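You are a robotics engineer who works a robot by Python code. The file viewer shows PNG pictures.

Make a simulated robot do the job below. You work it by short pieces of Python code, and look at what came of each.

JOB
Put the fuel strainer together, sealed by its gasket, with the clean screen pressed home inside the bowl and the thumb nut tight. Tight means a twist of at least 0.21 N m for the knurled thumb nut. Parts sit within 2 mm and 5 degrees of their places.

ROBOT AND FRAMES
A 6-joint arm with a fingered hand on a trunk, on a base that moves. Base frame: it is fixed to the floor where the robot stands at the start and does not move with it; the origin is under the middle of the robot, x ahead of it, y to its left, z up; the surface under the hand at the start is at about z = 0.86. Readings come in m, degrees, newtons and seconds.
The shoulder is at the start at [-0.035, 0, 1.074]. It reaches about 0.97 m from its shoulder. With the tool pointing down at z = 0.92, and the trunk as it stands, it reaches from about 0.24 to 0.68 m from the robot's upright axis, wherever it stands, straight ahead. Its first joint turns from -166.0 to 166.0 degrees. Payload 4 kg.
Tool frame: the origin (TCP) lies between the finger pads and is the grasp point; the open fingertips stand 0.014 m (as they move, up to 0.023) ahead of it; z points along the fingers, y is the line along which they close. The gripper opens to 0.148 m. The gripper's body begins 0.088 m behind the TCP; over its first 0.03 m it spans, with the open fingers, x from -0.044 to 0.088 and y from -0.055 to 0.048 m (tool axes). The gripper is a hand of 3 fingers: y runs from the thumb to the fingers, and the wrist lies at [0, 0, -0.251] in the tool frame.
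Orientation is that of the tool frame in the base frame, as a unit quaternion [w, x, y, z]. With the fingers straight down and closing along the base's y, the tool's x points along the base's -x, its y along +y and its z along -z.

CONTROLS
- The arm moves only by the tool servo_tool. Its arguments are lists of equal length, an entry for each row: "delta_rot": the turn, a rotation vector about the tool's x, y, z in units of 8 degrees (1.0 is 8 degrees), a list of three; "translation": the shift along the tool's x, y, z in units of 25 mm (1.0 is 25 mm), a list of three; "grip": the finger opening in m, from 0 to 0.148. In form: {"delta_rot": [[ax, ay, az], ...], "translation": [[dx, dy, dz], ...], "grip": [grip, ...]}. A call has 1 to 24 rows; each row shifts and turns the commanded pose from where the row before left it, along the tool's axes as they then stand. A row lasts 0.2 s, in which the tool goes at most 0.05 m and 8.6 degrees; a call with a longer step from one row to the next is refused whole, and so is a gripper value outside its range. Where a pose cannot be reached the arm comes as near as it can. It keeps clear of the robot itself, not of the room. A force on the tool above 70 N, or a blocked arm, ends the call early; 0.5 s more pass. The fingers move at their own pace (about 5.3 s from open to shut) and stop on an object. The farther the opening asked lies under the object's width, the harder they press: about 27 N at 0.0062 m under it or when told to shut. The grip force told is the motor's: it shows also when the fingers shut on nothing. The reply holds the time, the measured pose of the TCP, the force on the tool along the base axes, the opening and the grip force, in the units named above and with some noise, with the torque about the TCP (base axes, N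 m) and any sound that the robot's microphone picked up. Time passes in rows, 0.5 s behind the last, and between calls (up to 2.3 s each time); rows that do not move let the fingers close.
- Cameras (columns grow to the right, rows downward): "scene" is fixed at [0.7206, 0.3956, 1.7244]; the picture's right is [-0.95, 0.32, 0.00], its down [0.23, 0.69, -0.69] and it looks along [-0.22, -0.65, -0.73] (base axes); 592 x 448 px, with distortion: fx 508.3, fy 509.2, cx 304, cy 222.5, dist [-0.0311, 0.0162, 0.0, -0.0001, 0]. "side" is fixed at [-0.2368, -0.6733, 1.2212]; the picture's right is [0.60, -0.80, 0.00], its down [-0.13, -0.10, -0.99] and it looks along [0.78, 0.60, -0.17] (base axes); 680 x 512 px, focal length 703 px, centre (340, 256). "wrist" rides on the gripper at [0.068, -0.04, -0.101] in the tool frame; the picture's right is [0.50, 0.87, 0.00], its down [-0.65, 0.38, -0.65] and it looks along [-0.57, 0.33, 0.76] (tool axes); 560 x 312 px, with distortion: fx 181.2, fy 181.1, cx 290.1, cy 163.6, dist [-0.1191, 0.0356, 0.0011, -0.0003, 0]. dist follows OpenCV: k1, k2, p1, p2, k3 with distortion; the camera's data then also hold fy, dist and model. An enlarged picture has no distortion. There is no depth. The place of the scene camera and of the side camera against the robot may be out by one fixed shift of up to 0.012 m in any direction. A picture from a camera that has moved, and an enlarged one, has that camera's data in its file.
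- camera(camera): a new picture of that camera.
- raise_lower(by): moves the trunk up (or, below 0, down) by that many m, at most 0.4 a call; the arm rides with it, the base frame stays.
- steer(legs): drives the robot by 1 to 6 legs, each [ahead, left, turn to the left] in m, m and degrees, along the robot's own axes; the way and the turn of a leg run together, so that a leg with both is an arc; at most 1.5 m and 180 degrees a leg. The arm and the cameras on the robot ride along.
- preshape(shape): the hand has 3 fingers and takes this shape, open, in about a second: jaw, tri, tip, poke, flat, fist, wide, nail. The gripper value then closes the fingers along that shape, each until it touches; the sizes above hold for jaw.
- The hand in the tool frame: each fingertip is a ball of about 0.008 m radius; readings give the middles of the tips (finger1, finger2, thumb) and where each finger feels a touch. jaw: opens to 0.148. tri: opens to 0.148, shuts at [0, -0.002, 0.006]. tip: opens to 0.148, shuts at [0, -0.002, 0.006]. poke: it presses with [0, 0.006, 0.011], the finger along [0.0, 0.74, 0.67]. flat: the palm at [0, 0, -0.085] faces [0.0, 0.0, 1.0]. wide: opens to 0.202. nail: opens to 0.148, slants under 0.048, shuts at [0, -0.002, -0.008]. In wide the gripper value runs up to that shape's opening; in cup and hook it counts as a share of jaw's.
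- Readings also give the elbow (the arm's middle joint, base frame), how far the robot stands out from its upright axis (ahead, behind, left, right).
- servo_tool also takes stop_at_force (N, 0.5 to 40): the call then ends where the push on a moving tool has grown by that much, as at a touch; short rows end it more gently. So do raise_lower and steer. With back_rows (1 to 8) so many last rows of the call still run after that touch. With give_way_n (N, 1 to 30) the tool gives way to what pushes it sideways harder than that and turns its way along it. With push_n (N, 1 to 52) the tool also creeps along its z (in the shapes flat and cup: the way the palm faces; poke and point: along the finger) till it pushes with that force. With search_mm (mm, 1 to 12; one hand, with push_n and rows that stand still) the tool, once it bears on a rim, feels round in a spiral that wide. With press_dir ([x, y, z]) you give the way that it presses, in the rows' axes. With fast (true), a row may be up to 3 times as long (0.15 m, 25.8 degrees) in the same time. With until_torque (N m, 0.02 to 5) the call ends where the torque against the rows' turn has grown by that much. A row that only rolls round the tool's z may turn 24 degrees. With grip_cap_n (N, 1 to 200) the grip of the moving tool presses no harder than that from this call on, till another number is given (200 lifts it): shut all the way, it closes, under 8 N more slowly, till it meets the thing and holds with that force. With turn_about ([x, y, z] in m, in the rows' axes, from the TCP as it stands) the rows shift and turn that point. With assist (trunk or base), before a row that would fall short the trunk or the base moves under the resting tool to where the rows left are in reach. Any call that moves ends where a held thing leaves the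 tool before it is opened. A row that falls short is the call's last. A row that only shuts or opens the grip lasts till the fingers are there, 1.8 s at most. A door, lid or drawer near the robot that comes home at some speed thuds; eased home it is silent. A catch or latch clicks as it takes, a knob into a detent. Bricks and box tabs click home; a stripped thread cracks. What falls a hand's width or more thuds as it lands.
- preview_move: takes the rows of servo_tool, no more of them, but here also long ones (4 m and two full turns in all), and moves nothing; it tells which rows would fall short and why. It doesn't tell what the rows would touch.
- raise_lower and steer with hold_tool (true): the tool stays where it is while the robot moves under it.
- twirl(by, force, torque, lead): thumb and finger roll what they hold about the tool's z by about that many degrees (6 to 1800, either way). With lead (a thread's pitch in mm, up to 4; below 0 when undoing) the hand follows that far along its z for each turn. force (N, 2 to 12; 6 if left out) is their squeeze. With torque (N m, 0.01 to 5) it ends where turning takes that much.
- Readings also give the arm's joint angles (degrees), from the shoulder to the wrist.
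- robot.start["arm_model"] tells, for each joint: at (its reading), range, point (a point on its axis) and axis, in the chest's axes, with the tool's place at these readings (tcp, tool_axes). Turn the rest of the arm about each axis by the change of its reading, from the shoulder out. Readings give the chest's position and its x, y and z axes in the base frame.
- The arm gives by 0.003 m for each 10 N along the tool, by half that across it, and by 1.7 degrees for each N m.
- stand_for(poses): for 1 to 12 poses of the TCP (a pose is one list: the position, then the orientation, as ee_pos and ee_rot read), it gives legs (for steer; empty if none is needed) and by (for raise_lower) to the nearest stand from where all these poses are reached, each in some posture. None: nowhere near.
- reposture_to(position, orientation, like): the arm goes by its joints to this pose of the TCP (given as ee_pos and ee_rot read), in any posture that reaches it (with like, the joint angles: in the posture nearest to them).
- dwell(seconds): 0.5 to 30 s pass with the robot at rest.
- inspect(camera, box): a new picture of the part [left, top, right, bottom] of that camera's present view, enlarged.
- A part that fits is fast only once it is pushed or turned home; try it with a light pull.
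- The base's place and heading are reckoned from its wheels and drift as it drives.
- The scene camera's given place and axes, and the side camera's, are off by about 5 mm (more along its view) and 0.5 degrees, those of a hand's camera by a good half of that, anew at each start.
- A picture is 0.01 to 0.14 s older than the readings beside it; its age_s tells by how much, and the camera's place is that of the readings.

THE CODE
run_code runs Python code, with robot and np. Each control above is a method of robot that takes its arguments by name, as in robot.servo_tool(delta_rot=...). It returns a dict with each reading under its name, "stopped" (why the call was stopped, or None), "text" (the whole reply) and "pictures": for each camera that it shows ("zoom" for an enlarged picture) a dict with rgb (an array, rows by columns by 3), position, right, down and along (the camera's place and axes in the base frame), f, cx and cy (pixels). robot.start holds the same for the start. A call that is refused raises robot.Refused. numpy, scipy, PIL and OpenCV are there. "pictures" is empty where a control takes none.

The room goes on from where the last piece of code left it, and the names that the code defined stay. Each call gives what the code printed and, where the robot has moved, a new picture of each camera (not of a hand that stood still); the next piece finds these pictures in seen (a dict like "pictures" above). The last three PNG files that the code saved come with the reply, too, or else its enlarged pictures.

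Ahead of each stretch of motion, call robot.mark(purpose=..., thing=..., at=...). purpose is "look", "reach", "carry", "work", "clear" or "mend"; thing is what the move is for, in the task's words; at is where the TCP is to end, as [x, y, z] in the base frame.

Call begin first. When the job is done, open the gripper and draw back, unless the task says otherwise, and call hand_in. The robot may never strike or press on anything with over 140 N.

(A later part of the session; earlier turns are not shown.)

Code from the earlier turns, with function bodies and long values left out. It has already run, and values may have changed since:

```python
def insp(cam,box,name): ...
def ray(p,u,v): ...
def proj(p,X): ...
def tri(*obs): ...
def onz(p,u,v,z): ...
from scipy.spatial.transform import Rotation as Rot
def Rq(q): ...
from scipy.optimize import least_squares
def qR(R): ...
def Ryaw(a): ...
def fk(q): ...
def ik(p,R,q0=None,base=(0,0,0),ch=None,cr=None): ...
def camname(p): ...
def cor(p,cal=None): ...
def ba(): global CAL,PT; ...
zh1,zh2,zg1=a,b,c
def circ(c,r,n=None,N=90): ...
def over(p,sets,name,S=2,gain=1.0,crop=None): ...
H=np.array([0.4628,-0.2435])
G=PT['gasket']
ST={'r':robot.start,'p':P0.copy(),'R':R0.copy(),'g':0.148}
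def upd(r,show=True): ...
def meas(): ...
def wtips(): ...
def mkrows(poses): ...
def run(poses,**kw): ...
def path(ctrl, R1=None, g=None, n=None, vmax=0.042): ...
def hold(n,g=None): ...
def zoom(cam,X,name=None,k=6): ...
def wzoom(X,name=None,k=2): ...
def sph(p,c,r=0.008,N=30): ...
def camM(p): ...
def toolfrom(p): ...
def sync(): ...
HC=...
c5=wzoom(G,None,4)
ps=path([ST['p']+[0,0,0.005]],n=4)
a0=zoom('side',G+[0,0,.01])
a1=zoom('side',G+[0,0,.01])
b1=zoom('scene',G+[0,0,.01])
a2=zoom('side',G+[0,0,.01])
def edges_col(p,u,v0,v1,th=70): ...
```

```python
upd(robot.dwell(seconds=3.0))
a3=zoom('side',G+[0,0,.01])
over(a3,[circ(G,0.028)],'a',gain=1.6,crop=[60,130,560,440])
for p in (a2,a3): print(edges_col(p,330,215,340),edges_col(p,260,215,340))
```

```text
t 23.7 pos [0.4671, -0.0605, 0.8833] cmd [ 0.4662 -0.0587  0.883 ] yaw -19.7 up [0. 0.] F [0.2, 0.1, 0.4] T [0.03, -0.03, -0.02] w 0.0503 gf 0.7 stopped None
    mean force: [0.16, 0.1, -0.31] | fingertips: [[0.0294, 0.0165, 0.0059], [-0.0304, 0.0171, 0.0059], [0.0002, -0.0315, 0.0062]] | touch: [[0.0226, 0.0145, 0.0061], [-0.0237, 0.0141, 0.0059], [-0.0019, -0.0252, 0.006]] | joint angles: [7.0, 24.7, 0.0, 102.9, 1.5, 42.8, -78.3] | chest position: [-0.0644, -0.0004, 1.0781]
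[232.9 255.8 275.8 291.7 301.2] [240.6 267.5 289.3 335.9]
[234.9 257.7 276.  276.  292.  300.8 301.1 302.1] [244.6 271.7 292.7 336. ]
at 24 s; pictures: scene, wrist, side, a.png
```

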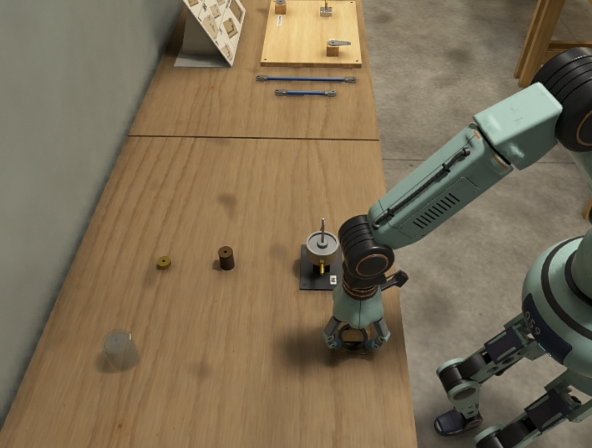

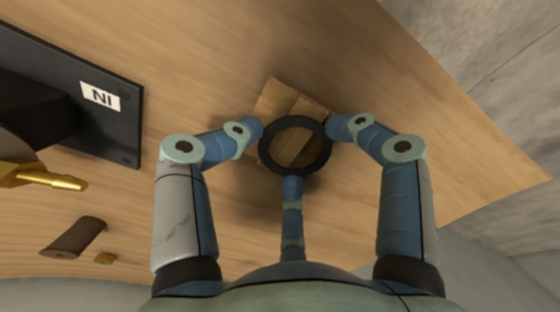

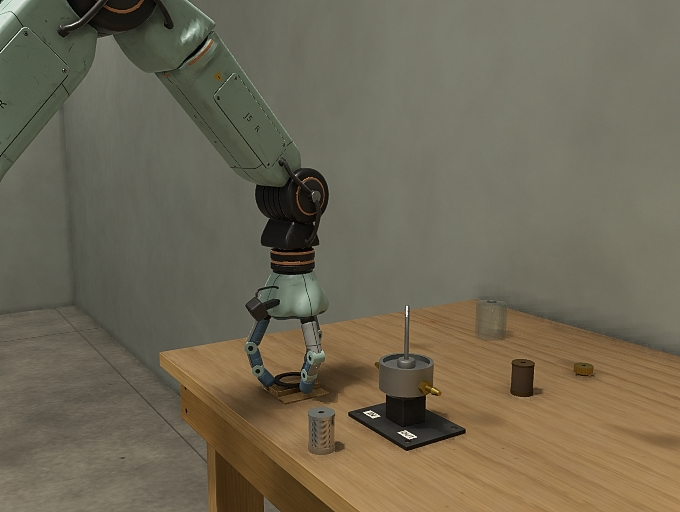

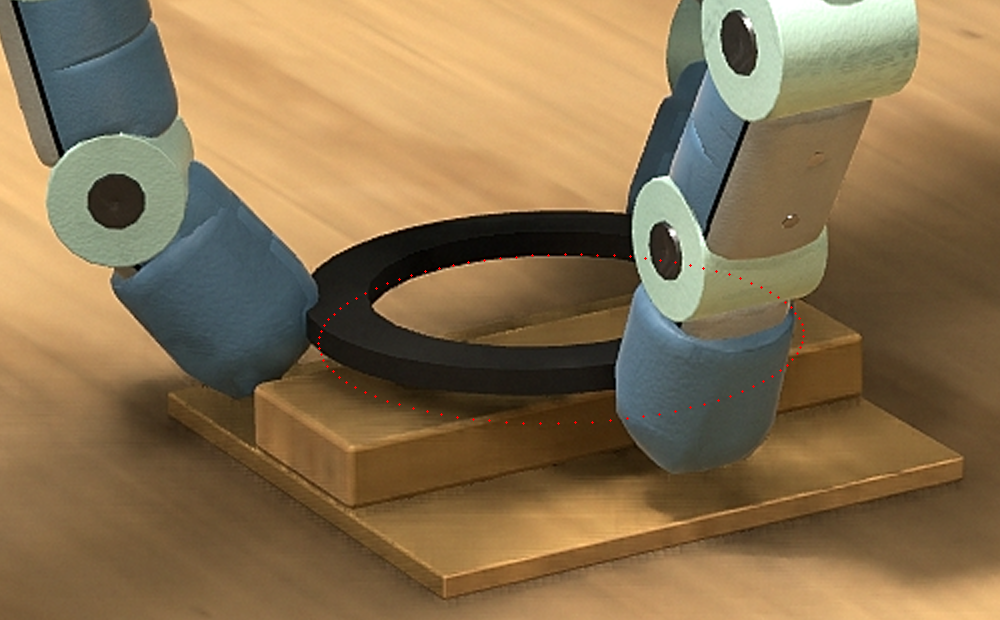

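```python
g0=ST['p'][:2].copy();h0=np.array([0.4618,-0.2431])
ps=path([[*g0,1.0],[*g0,1.11],[*h0,1.11],[*h0,1.09],[*h0,1.05],[*h0,1.02],[*h0,0.961]],n=17)
ok=all(p[2]>1.04 for p,_,_ in ps if 0.008<np.linalg.norm(p[:2]-h0)<0.08)
print(ok)
if ok:
    robot.mark(purpose='carry',thing='gasket',at=[0.4618,-0.2431,0.958])
    run(ps)
    W=wtips();print(W.round(4))
    a1=zoom('side',HC);b1=zoom('scene',HC);c6=wzoom(HC,None,3)
    for p,n in ((a1,'a'),(b1,'b'),(c6,'c')):
        over(p,[circ([*H,0.942],0.0285),circ([*H,0.9555],0.0279),circ([*H,0.9555],0.0204)],n,gain=1.6)
```

```text
True
t 27.4 pos [0.4631, -0.2448, 0.9613] cmd [ 0.4618 -0.2431  0.961 ] yaw -19.7 up [0. 0.] F [0.1, -0.2, 0.3] T [0.01, 0.01, 0.0] w 0.0503 gf 0.3 stopped None
    fingertips: [[0.0306, 0.0183, 0.0062], [-0.0304, 0.0171, 0.0059], [0.0002, -0.0315, 0.0062]] | touch: [[0.0232, 0.0154, 0.0053], [-0.0236, 0.0137, 0.006], [-0.0022, -0.025, 0.0061]] | joint angles: [27.6, 25.3, 0.0, 88.1, 5.1, 58.1, -100.2] | joints allow a turn about the tool's z of: [270.0, -70.0] | chest position: [-0.0644, -0.0004, 1.0781]
[[ 0.4405 -0.2173  0.9551]
 [ 0.4975 -0.2389  0.9554]
 [ 0.4523 -0.2744  0.9551]]
at 27 s; pictures: scene, wrist, side, a.png, b.png, c.png
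```

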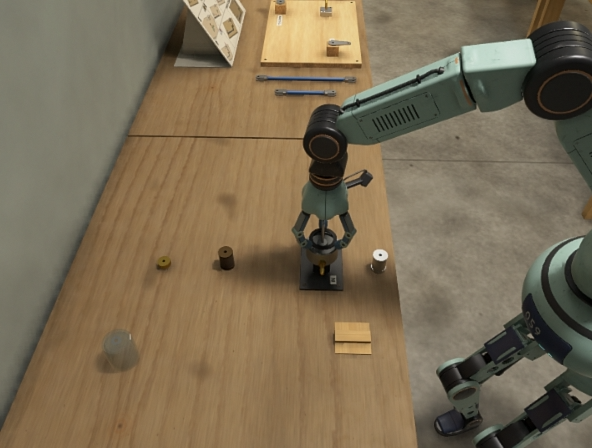

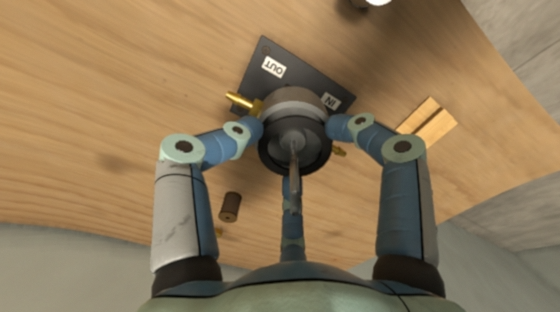

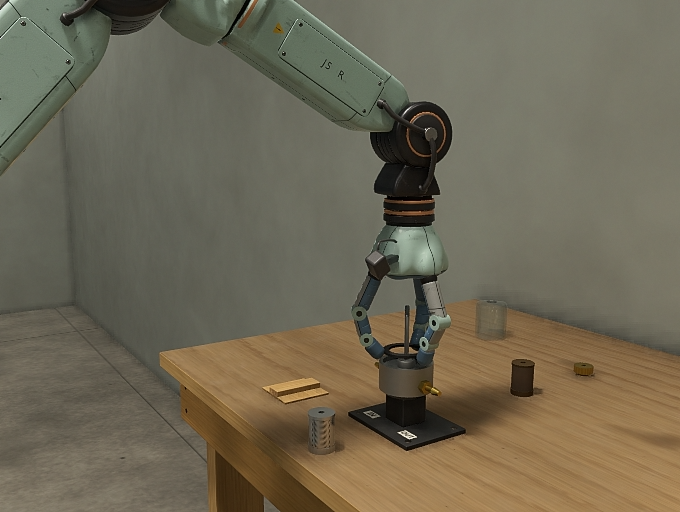

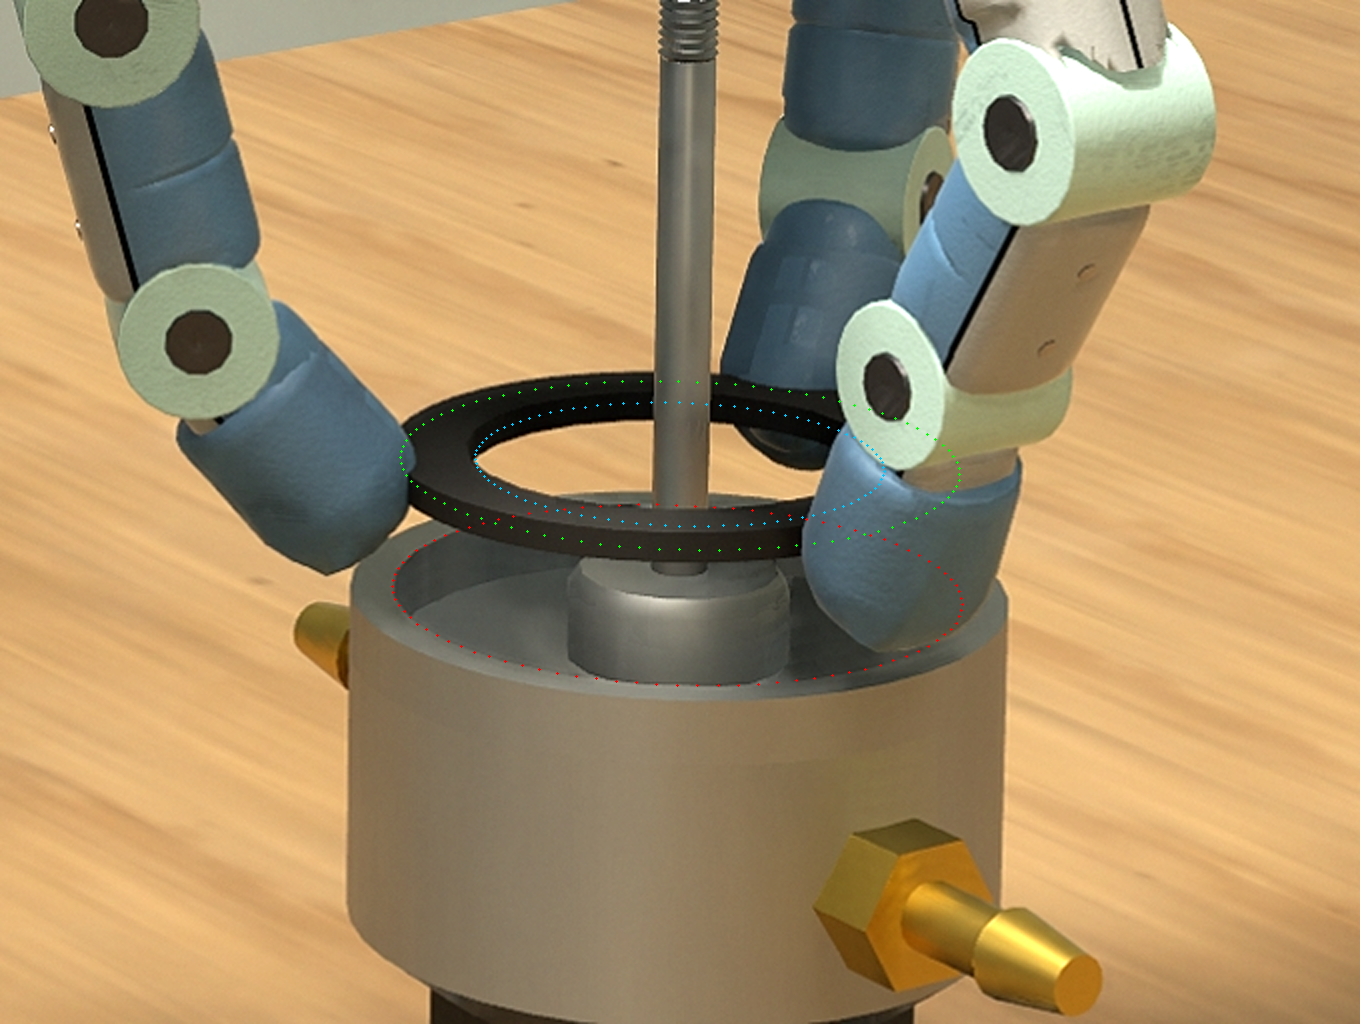

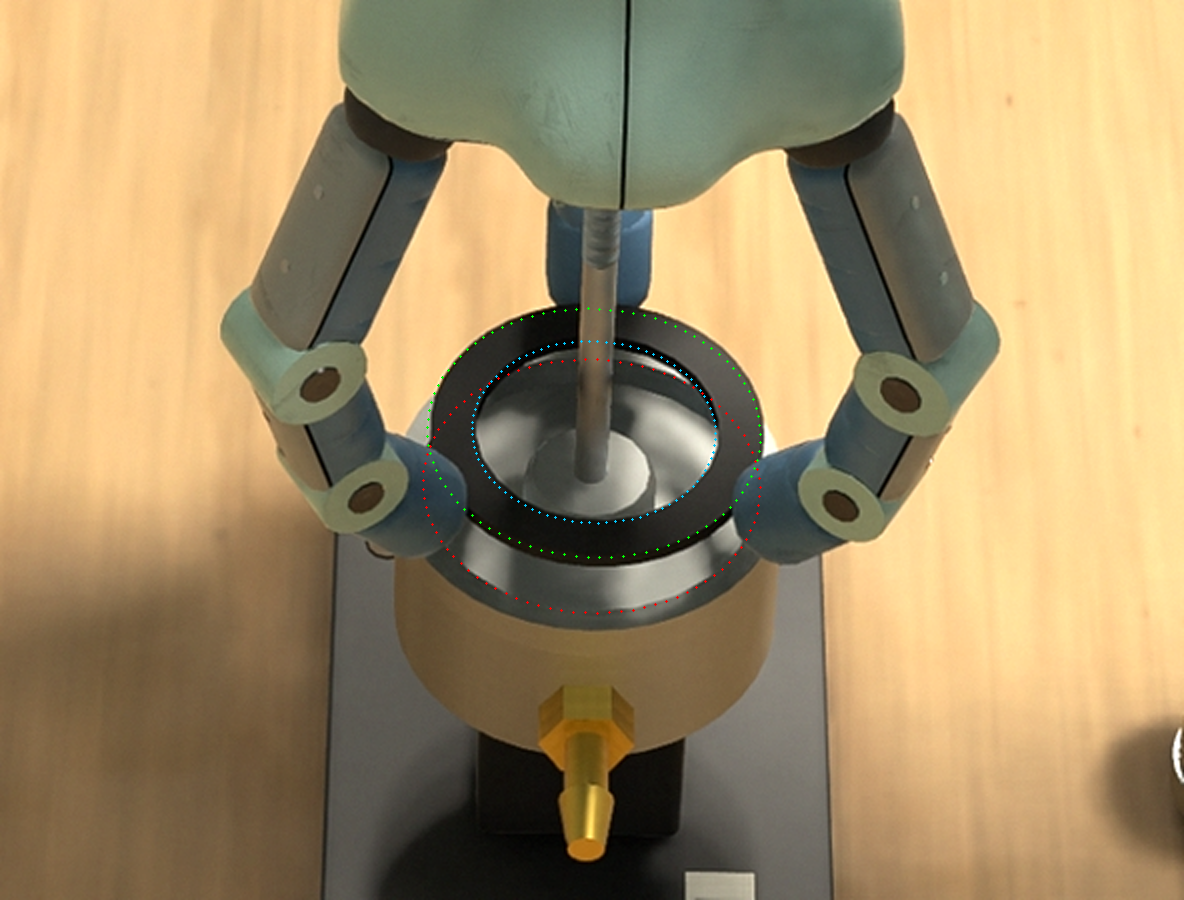

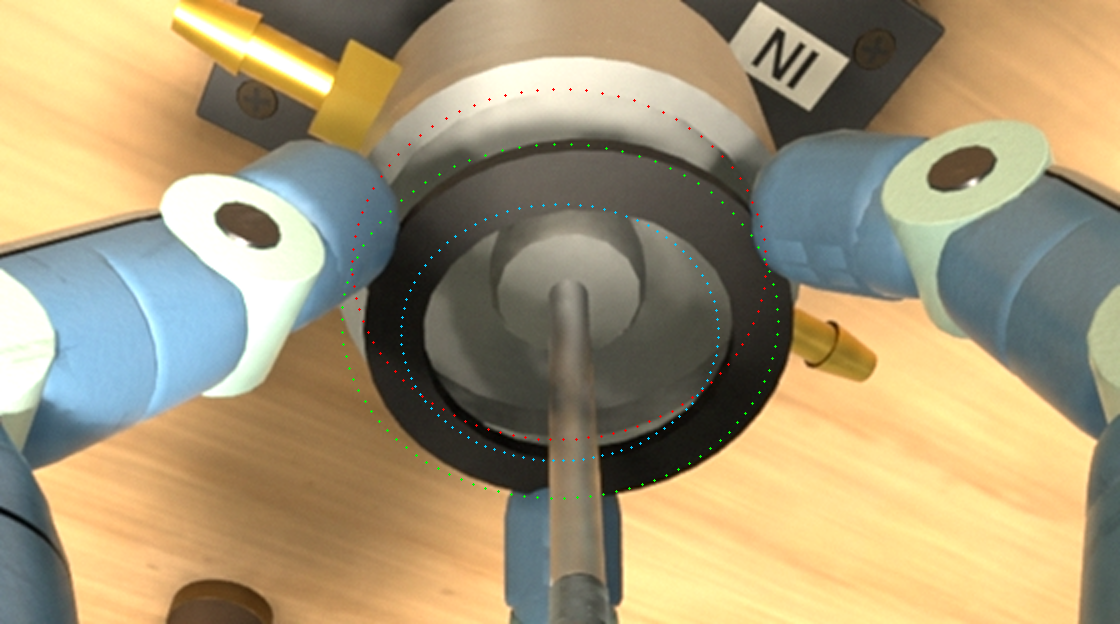

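```python
from scipy.ndimage import map_coordinates,gaussian_filter
def arcpts(x,p,r,dz,a0,a1,N=14):
    # angle 0 faces the camera, +90 is to the picture's right; x = centre (m), tilt of the axis toward x and y (rad)
    c=np.array(x[:3]);d=cor(p)['position']-c;b=np.arctan2(d[1],d[0]);t=b+np.radians(np.linspace(a0,a1,N))
    Rt=Rot.from_rotvec([-x[4],x[3],0]).as_matrix()
    return c+np.stack([r*np.cos(t),r*np.sin(t),0*t+dz],1)@Rt.T
def linepts(x,p,r,z0,z1,side,N=10):
    c=np.array(x[:3]);d=cor(p)['position']-c;t=np.arctan2(d[1],d[0])+side*np.arccos(r/np.linalg.norm(d[:2]))
    Rt=Rot.from_rotvec([-x[4],x[3],0]).as_matrix()
    return c+np.stack([np.full(N,r*np.cos(t)),np.full(N,r*np.sin(t)),np.linspace(z0,z1,N)],1)@Rt.T
def mpts(x,e): return arcpts(x,*e[1:]) if e[0]=='a' else linepts(x,*e[1:])
def efit(x0,E,tilt=True,wins=(8,4,2.5),show=None,tp=0.06):
    x=np.r_[x0,0,0][:5].astype(float)
    for w in wins:
        M=[]
        for e in E:
            p=e[1];uv=proj(cor(p),mpts(x,e));t=np.gradient(uv,axis=0);n=np.stack([t[:,1],-t[:,0]],1);n/=np.linalg.norm(n,axis=1)[:,None]
            if '_s' not in p: p['_s']=gaussian_filter(p['rgb'].astype(float),(0.7,0.7,0))
            k=np.arange(-w,w+.01,.1);g=0
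            for ch in range(3):
                v=0
                for o in (-1.5,0,1.5):
                    Q=uv[:,None]+n[:,None]*k[None,:,None]+o*np.stack([-n[:,1],n[:,0]],1)[:,None]
                    v=v+map_coordinates(p['_s'][...,ch],[Q[...,1]+.5*n[:,1:2],Q[...,0]+.5*n[:,0:1]],order=1)-map_coordinates(p['_s'][...,ch],[Q[...,1]-.5*n[:,1:2],Q[...,0]-.5*n[:,0:1]],order=1)
                g=g+v*v
            M.append((uv+n*k[g.argmax(1)][:,None],n))
        def f(y):
            xx=np.r_[y[:3]/1000,y[3:]/100]
            return np.r_[np.concatenate([((proj(cor(e[1]),mpts(xx,e))-m)*n).sum(1) for e,(m,n) in zip(E,M)]),xx[3:]/(tp if tilt else 1e-6)]
        r=least_squares(f,np.r_[x[:3]*1000,x[3:]*100],loss='soft_l1',f_scale=.4);x=np.r_[r.x[:3]/1000,r.x[3:]/100]
    i=0;rs=[]
    for m,n in M: rs.append(round(float(np.median(r.fun[i:i+len(m)])),1));i+=len(m)
    print('fit',(x[:3]*1000).round(2),'tilt',np.degrees(x[3:]).round(1),'res',rs)
    if show:
        for p,nm in show: over(p,[mpts(x,e) for e in E if e[1] is p],nm,gain=1.6)
    return x
def headE(a,b): return [('l',a,.033,-.012,-.028,-1),('l',a,.033,-.008,-.024,1),('a',a,.033,0,-70,20),('a',b,.033,0,-45,45),('l',b,.033,-.02,-.03,-1),('l',b,.033,-.02,-.03,1)]
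xh=efit([*H,0.942],[('l',zh1,.033,-.012,-.028,-1),('l',zh1,.033,-.008,-.024,1),('a',zh1,.033,0,-80,80),('a',zh1,.033,0,100,260),('a',zh2,.033,0,-90,90),('a',zh2,.033,0,90,270)],tilt=False,wins=(4,2))
def gaskE(a,b): return [('a',a,.0279,0,-170,-110),('a',a,.0204,-.003,-168,-125),('a',a,.0204,0,-70,-35),('a',a,.0279,-.003,-70,20),
   ('a',b,.0279,0,-160,-85),('a',b,.0279,0,85,160),('a',b,.0279,-.003,-40,40),('a',b,.0204,0,-80,80)]
xg=efit([*H,0.9567],gaskE(a1,b1),show=[(a1,'a'),(b1,'b')])
print((xh-xg)[:3]*1000)
```

```text
fit [ 462.74 -243.79  942.11] tilt [-0. -0.] res [-0.2, 0.9, 0.1, -0.1, -0.4, 0.1]
fit [ 462.34 -242.97  956.93] tilt [0.2 0.8] res [0.2, -0.1, 0.0, 0.1, 0.1, -0.0, 0.0, -0.1]
[  0.4001685   -0.81787245 -14.82365087]
at 27 s; pictures: a.png, b.png
```

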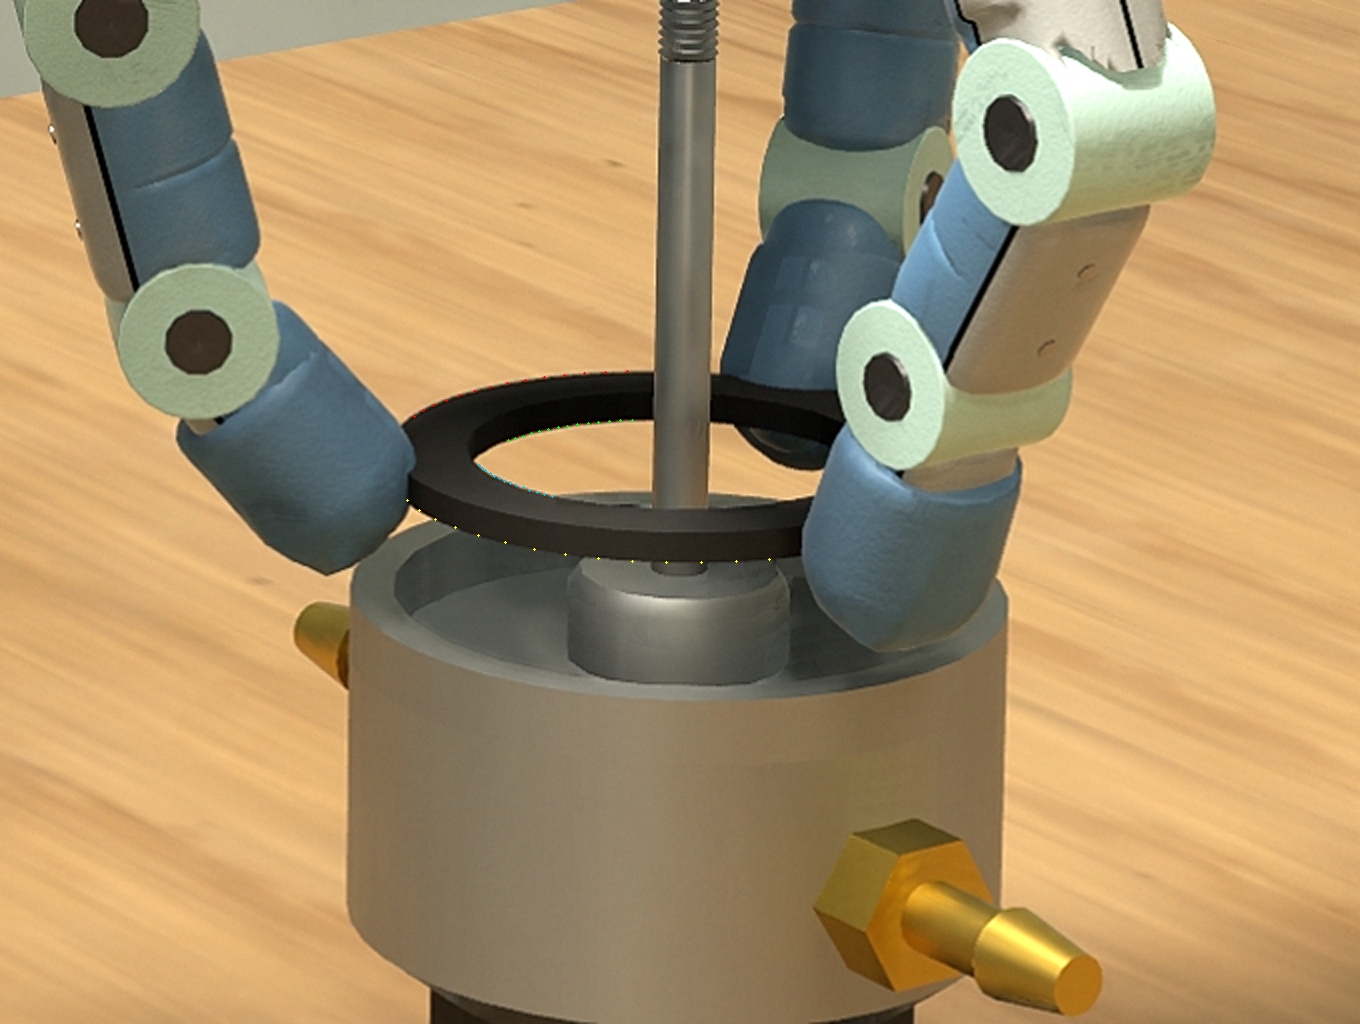

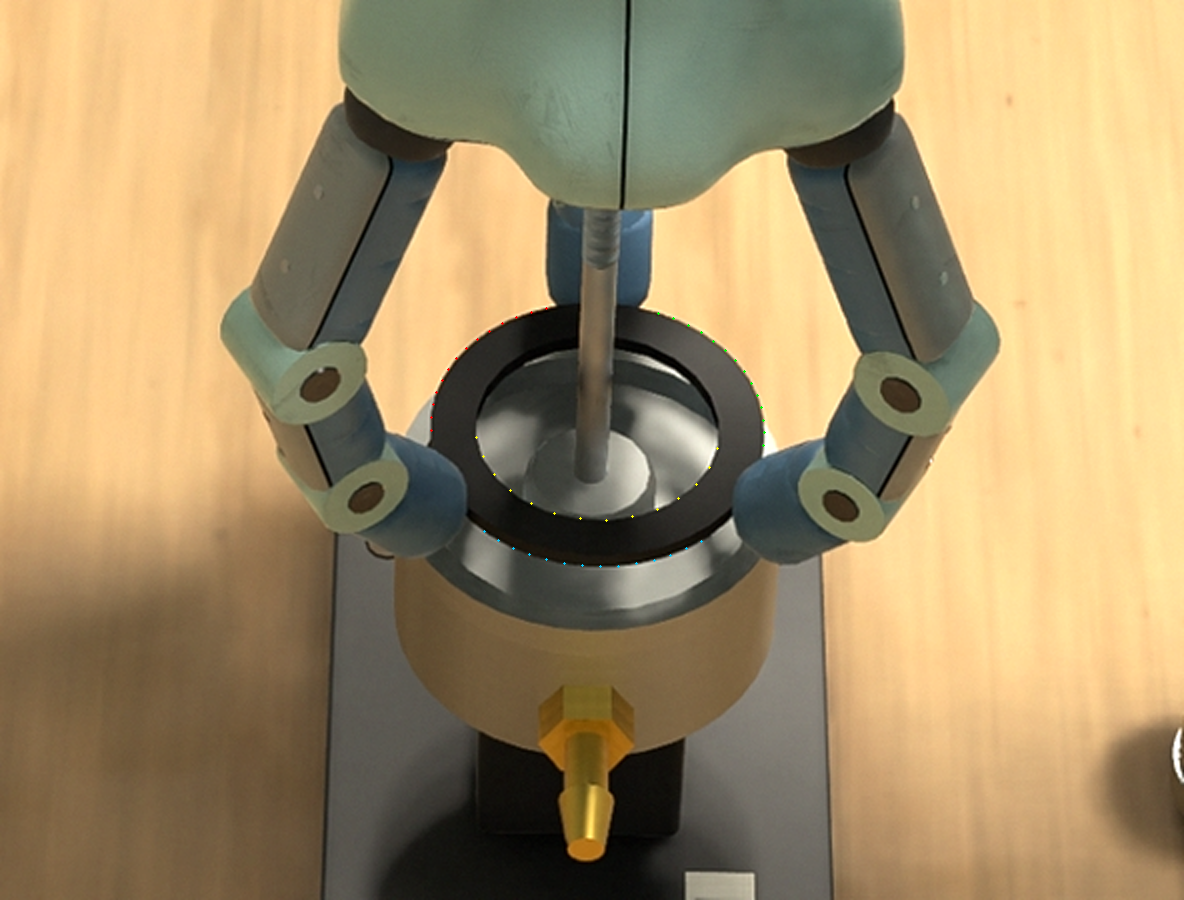

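```python
H=xh[:2].copy()
robot.mark(purpose='carry',thing='gasket',at=[0.4622,-0.2439,0.957])
run(path([ST['p']+[0.0004,-0.0008,-0.004]],n=3))
a1=zoom('side',HC);b1=zoom('scene',HC)
def gaskE(a,b): return [('a',a,.0279,0,-170,-110),('a',a,.0204,-.003,-168,-135),('a',a,.0279,-.003,-70,20),
   ('a',b,.0279,0,-160,-85),('a',b,.0279,0,85,160),('a',b,.0279,-.003,-40,40),('a',b,.0204,0,-80,80)]
xg=efit([*H,0.9529],gaskE(a1,b1),wins=(5,2.5),show=[(a1,'a'),(b1,'b')])
print((xh-xg)[:3]*1000)
```

```text
t 28.2 pos [0.4628, -0.2455, 0.9586] cmd [ 0.4622 -0.2439  0.957 ] yaw -19.7 up [0. 0.] F [-0.5, 0.0, 0.0] T [-0.02, -0.01, 0.02] w 0.0503 gf 0.5 stopped None
    fingertips: [[0.0306, 0.0183, 0.0062], [-0.0304, 0.0171, 0.0059], [0.0002, -0.0315, 0.0062]] | touch: [[0.0228, 0.0149, 0.0058], [-0.0232, 0.0145, 0.0067], [-0.003, -0.0248, 0.0061]] | joint angles: [27.6, 25.7, 0.0, 88.2, 5.2, 57.6, -100.3] | joints allow a turn about the tool's z of: [270.0, -70.0] | chest position: [-0.0644, -0.0004, 1.078]
fit [ 462.78 -244.19  952.85] tilt [0.1 0.9] res [0.2, -0.1, 0.1, 0.1, 0.0, 0.1, -0.2]
[ -0.03776631   0.3973832  -10.73989503]
at 28 s; pictures: scene, wrist, side, a.png, b.png
```

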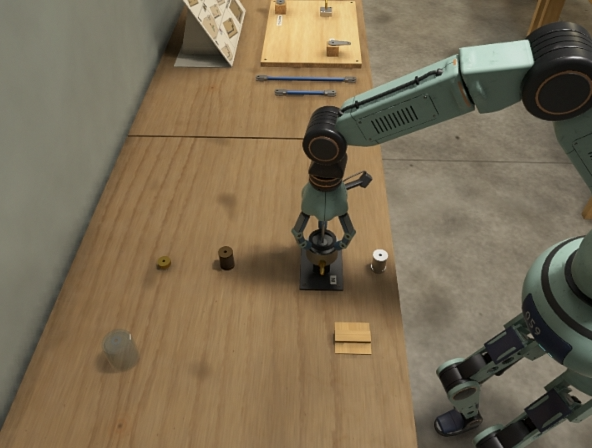

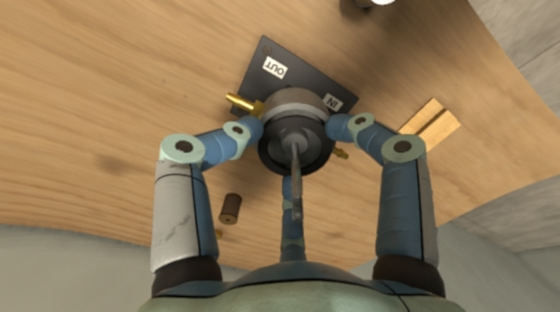

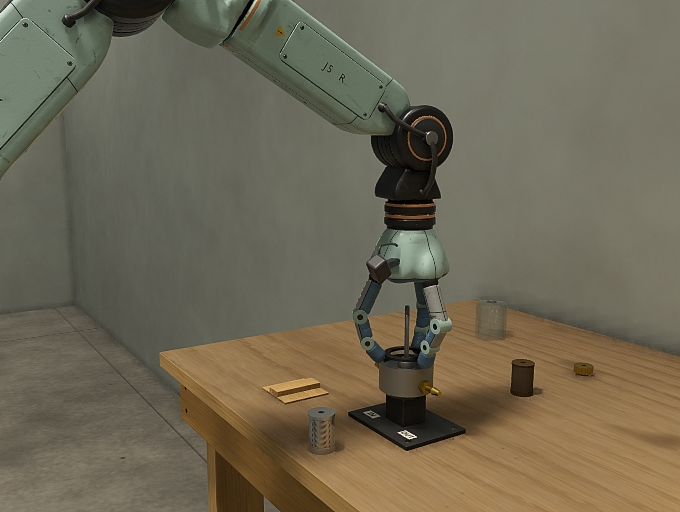

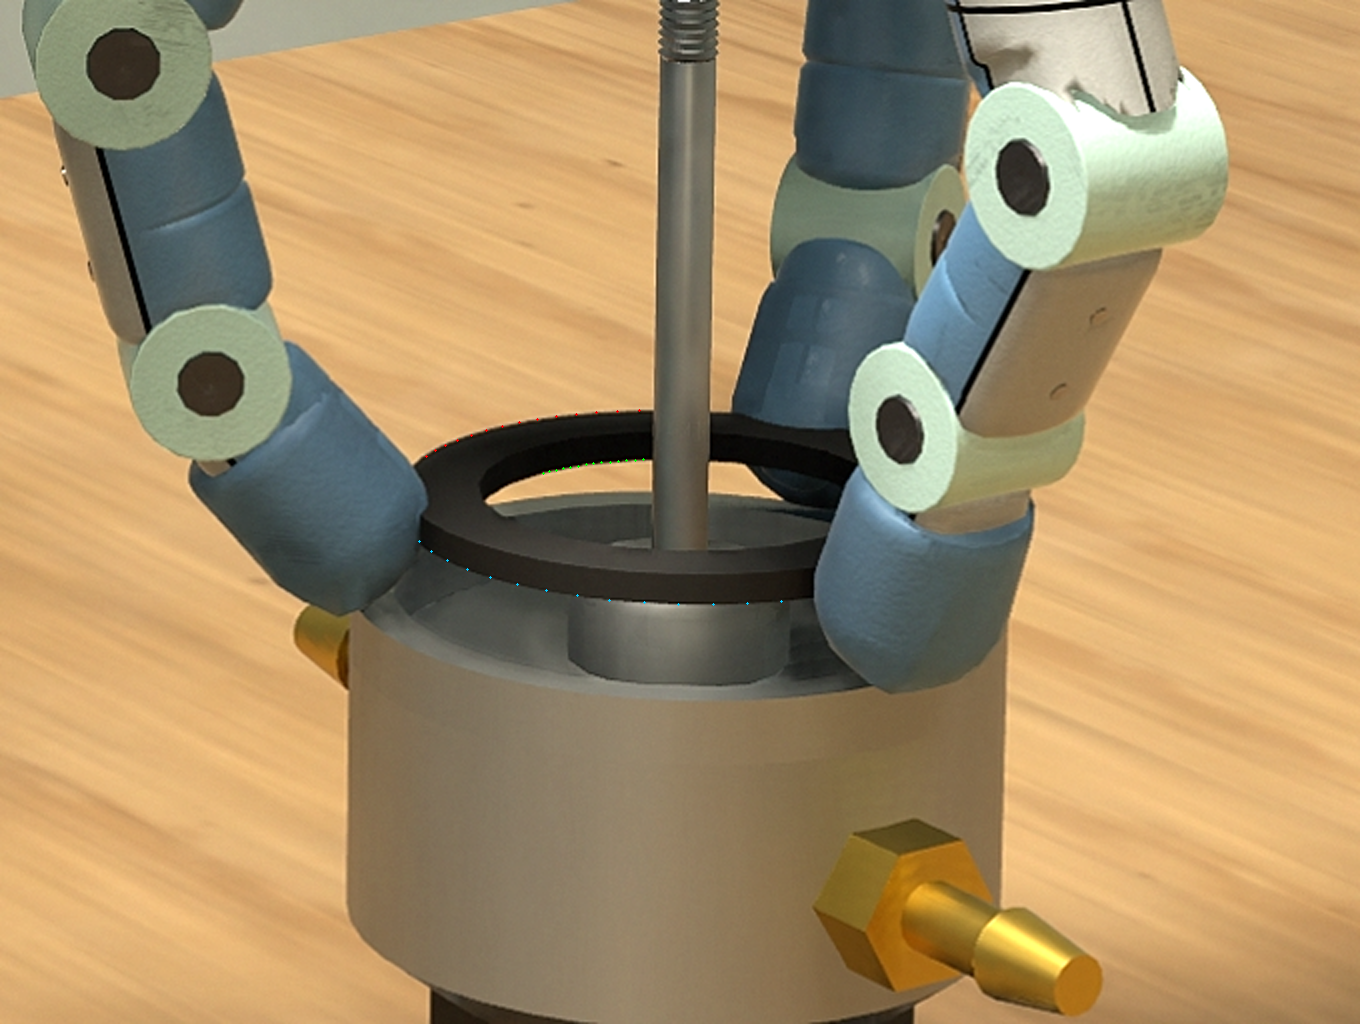

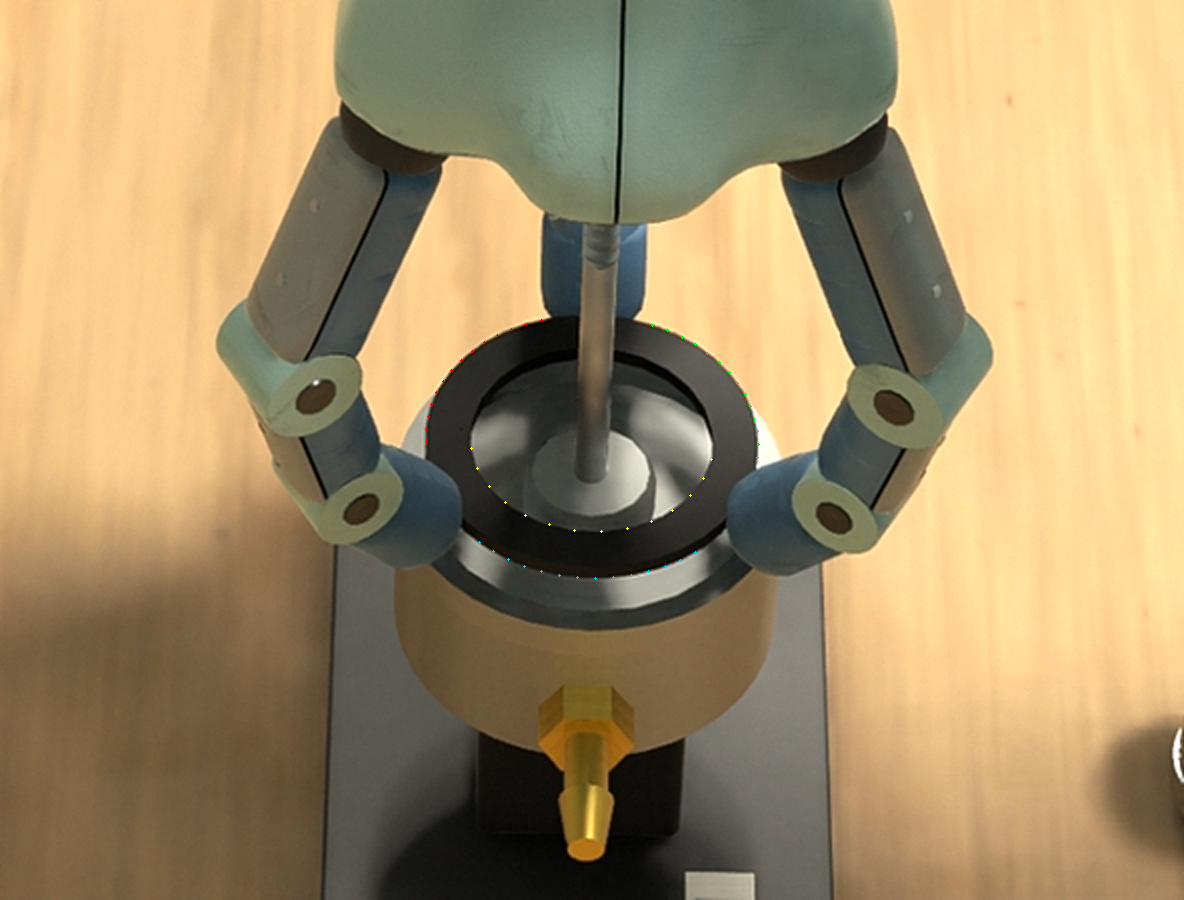

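```python
run(path([ST['p']+[0.0,0.0004,-0.0004]],n=2))
a1=zoom('side',HC);b1=zoom('scene',HC)
xg=efit([*H,0.9525],gaskE(a1,b1),wins=(5,2.5))
d=(xh-xg)[:2]*1000;print(d)
if np.linalg.norm(d)<0.35:
    robot.mark(purpose='clear',thing='gasket',at=[float(v) for v in ST['p']])
    run(hold(2,0.060))
    a1=zoom('side',HC);b1=zoom('scene',HC)
for p,n in ((a1,'a'),(b1,'b')):
    over(p,[circ([*H,0.938],0.0279),circ([*H,0.938],0.0204)],n,gain=1.6)
```

```text
t 29.1 pos [0.4628, -0.245, 0.9567] cmd [ 0.4622 -0.2435  0.9566] yaw -19.7 up [0. 0.] F [-1.2, 0.7, -1.0] T [0.01, -0.02, 0.0] w 0.0503 gf 0.6 stopped None
    fingertips: [[0.0306, 0.0183, 0.0062], [-0.0304, 0.0171, 0.0059], [0.0002, -0.0315, 0.0062]] | touch: [[0.0233, 0.0141, 0.0058], [-0.0227, 0.0142, 0.0065], [-0.0016, -0.025, 0.0061]] | joint angles: [27.6, 25.7, 0.0, 88.3, 5.1, 57.5, -100.3] | joints allow a turn about the tool's z of: [270.0, -70.0] | chest position: [-0.0644, -0.0004, 1.0781]
fit [ 462.92 -243.55  952.12] tilt [0.1 0.9] res [0.1, -0.2, 0.1, 0.1, 0.1, 0.1, -0.2]
[-0.17764142 -0.24004528]
t 30.0 pos [0.4628, -0.245, 0.9568] cmd [ 0.4622 -0.2435  0.9566] yaw -19.7 up [0. 0.] F [0.5, 0.2, -0.5] T [-0.02, 0.02, -0.01] w 0.0599 gf 0.0 stopped None
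    mean force: [0.31, -0.09, 0.11] | fingertips: [[0.032, 0.0187, 0.0058], [-0.0329, 0.0187, 0.0058], [-0.0002, -0.0382, 0.0056]] | joint angles: [27.6, 25.7, 0.0, 88.3, 5.1, 57.5, -100.3] | joints allow a turn about the tool's z of: [270.0, -70.0] | chest position: [-0.0644, -0.0004, 1.0781]
at 30 s; pictures: scene, wrist, side, a.png, b.png
```

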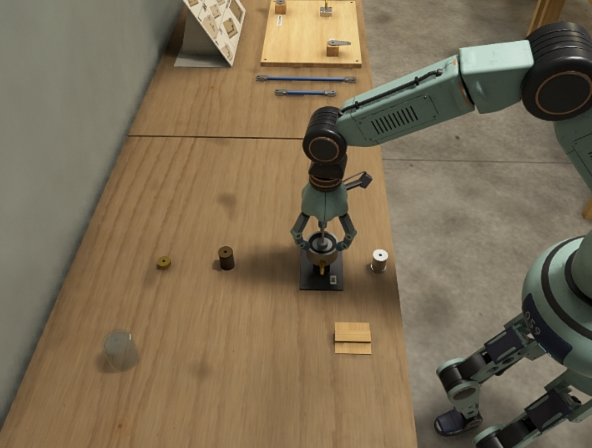

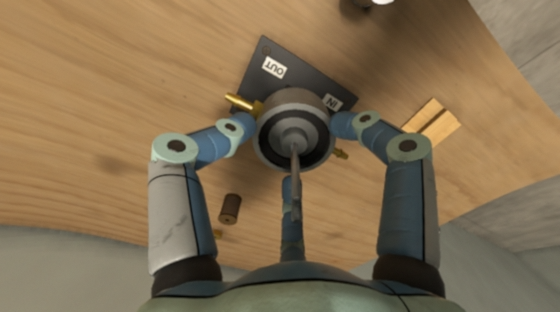

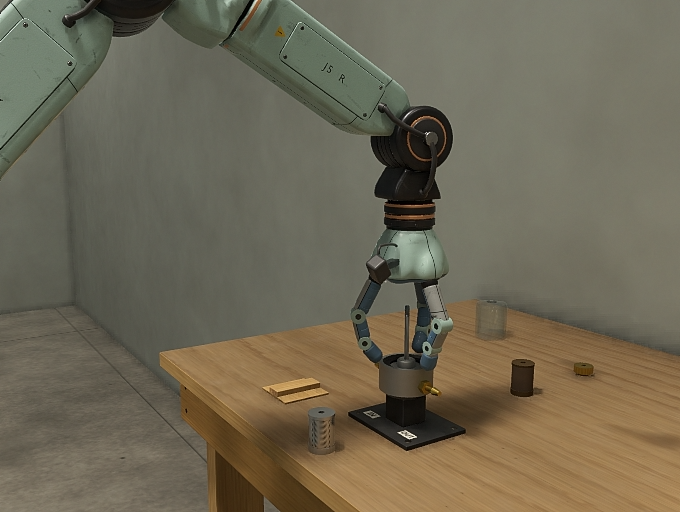

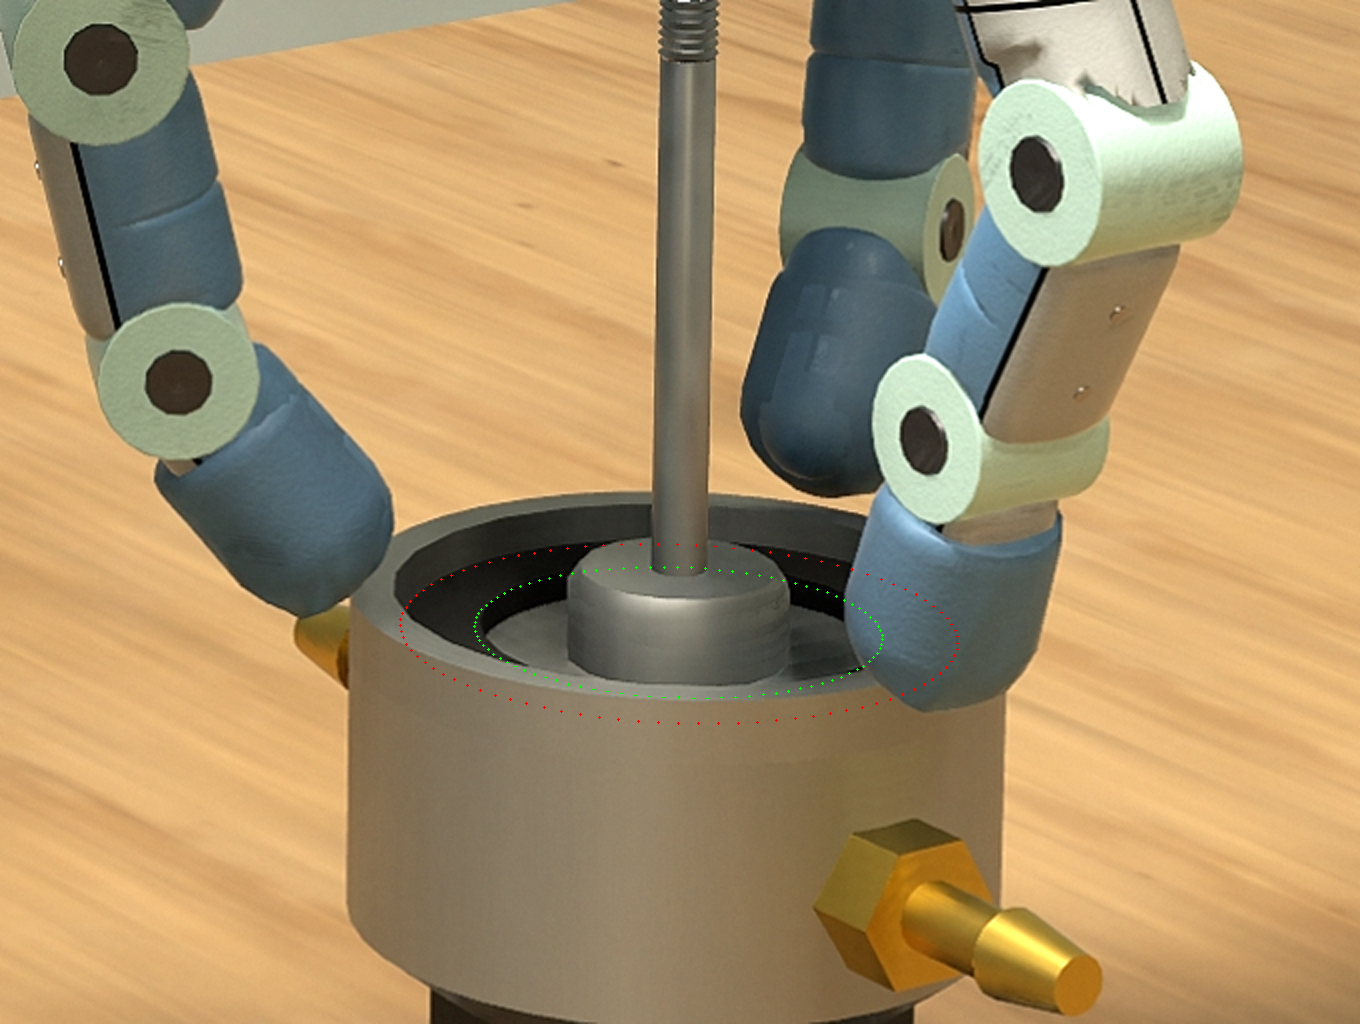

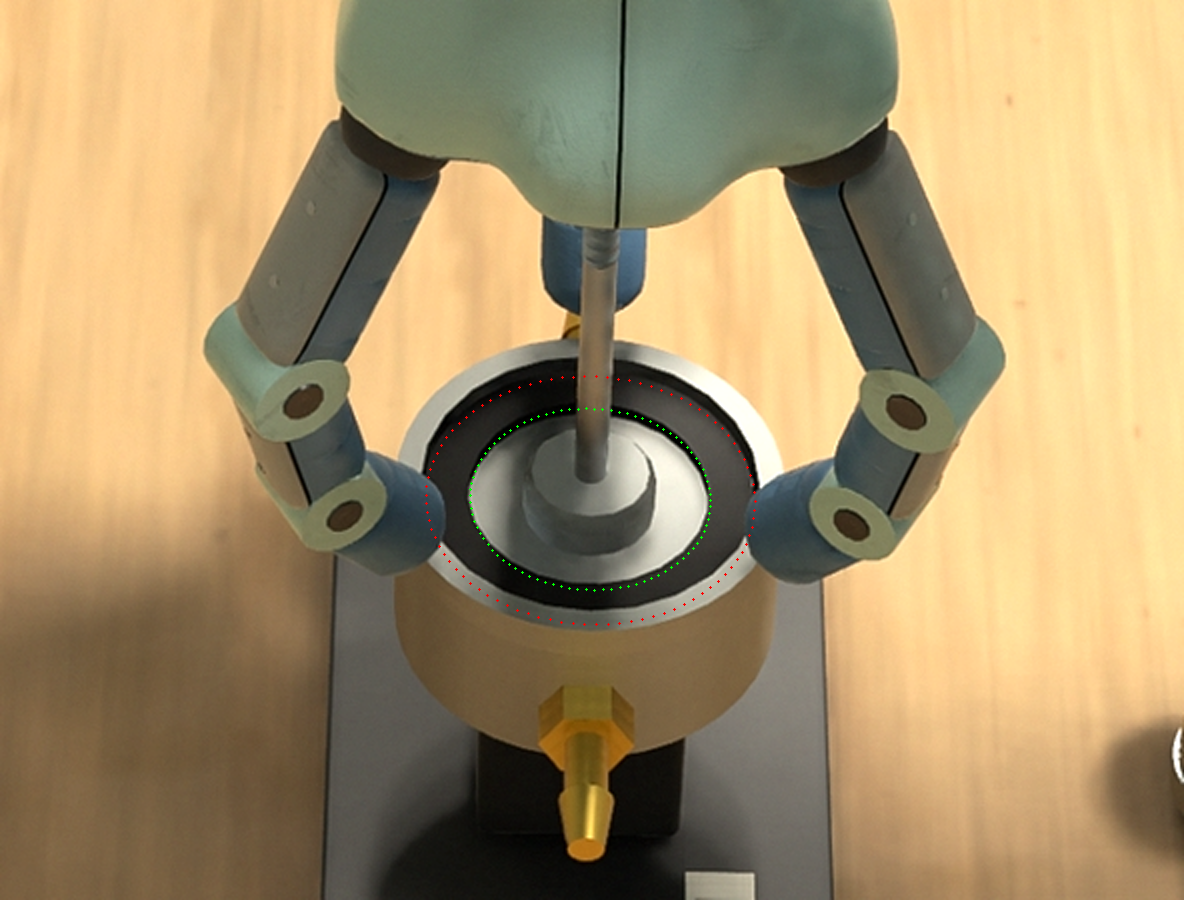

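```python
a1=zoom('side',HC);b1=zoom('scene',HC);c7=wzoom([*H,0.94],None,4)
def seatE(a,b): return [('a',a,.0204,-.003,-140,-100),('a',a,.0279,0,-150,-105),('a',b,.0204,0,-80,80),('a',b,.0204,-.003,105,160),('a',b,.0204,-.003,-160,-105)]
xg=efit([*H,0.939],seatE(a1,b1),wins=(5,2.5),show=[(a1,'a'),(b1,'b')])
over(c7,[],'c',gain=1.8)
S=PT['screen']
sa=zoom('side',S-[0,0,.022]);sb=zoom('scene',S-[0,0,.022])
ss=[circ(S,0.0155),circ(S,0.0035,N=16),circ(S-[0,0,.003],0.0155),circ([*S[:2],0.868],0.0157),circ([*S[:2],0.860],0.0157)]
over(sa,ss,'d',gain=1.4,crop=[200,80,480,430],S=3);over(sb,ss,'e',gain=1.2,crop=[200,110,400,340],S=4)
```

```text
fit [ 462.8  -244.71  938.66] tilt [ 0.1 -0.2] res [-0.2, 0.2, -0.0, -0.1, -0.0]
at 30 s; pictures: c.png, d.png, e.png
```

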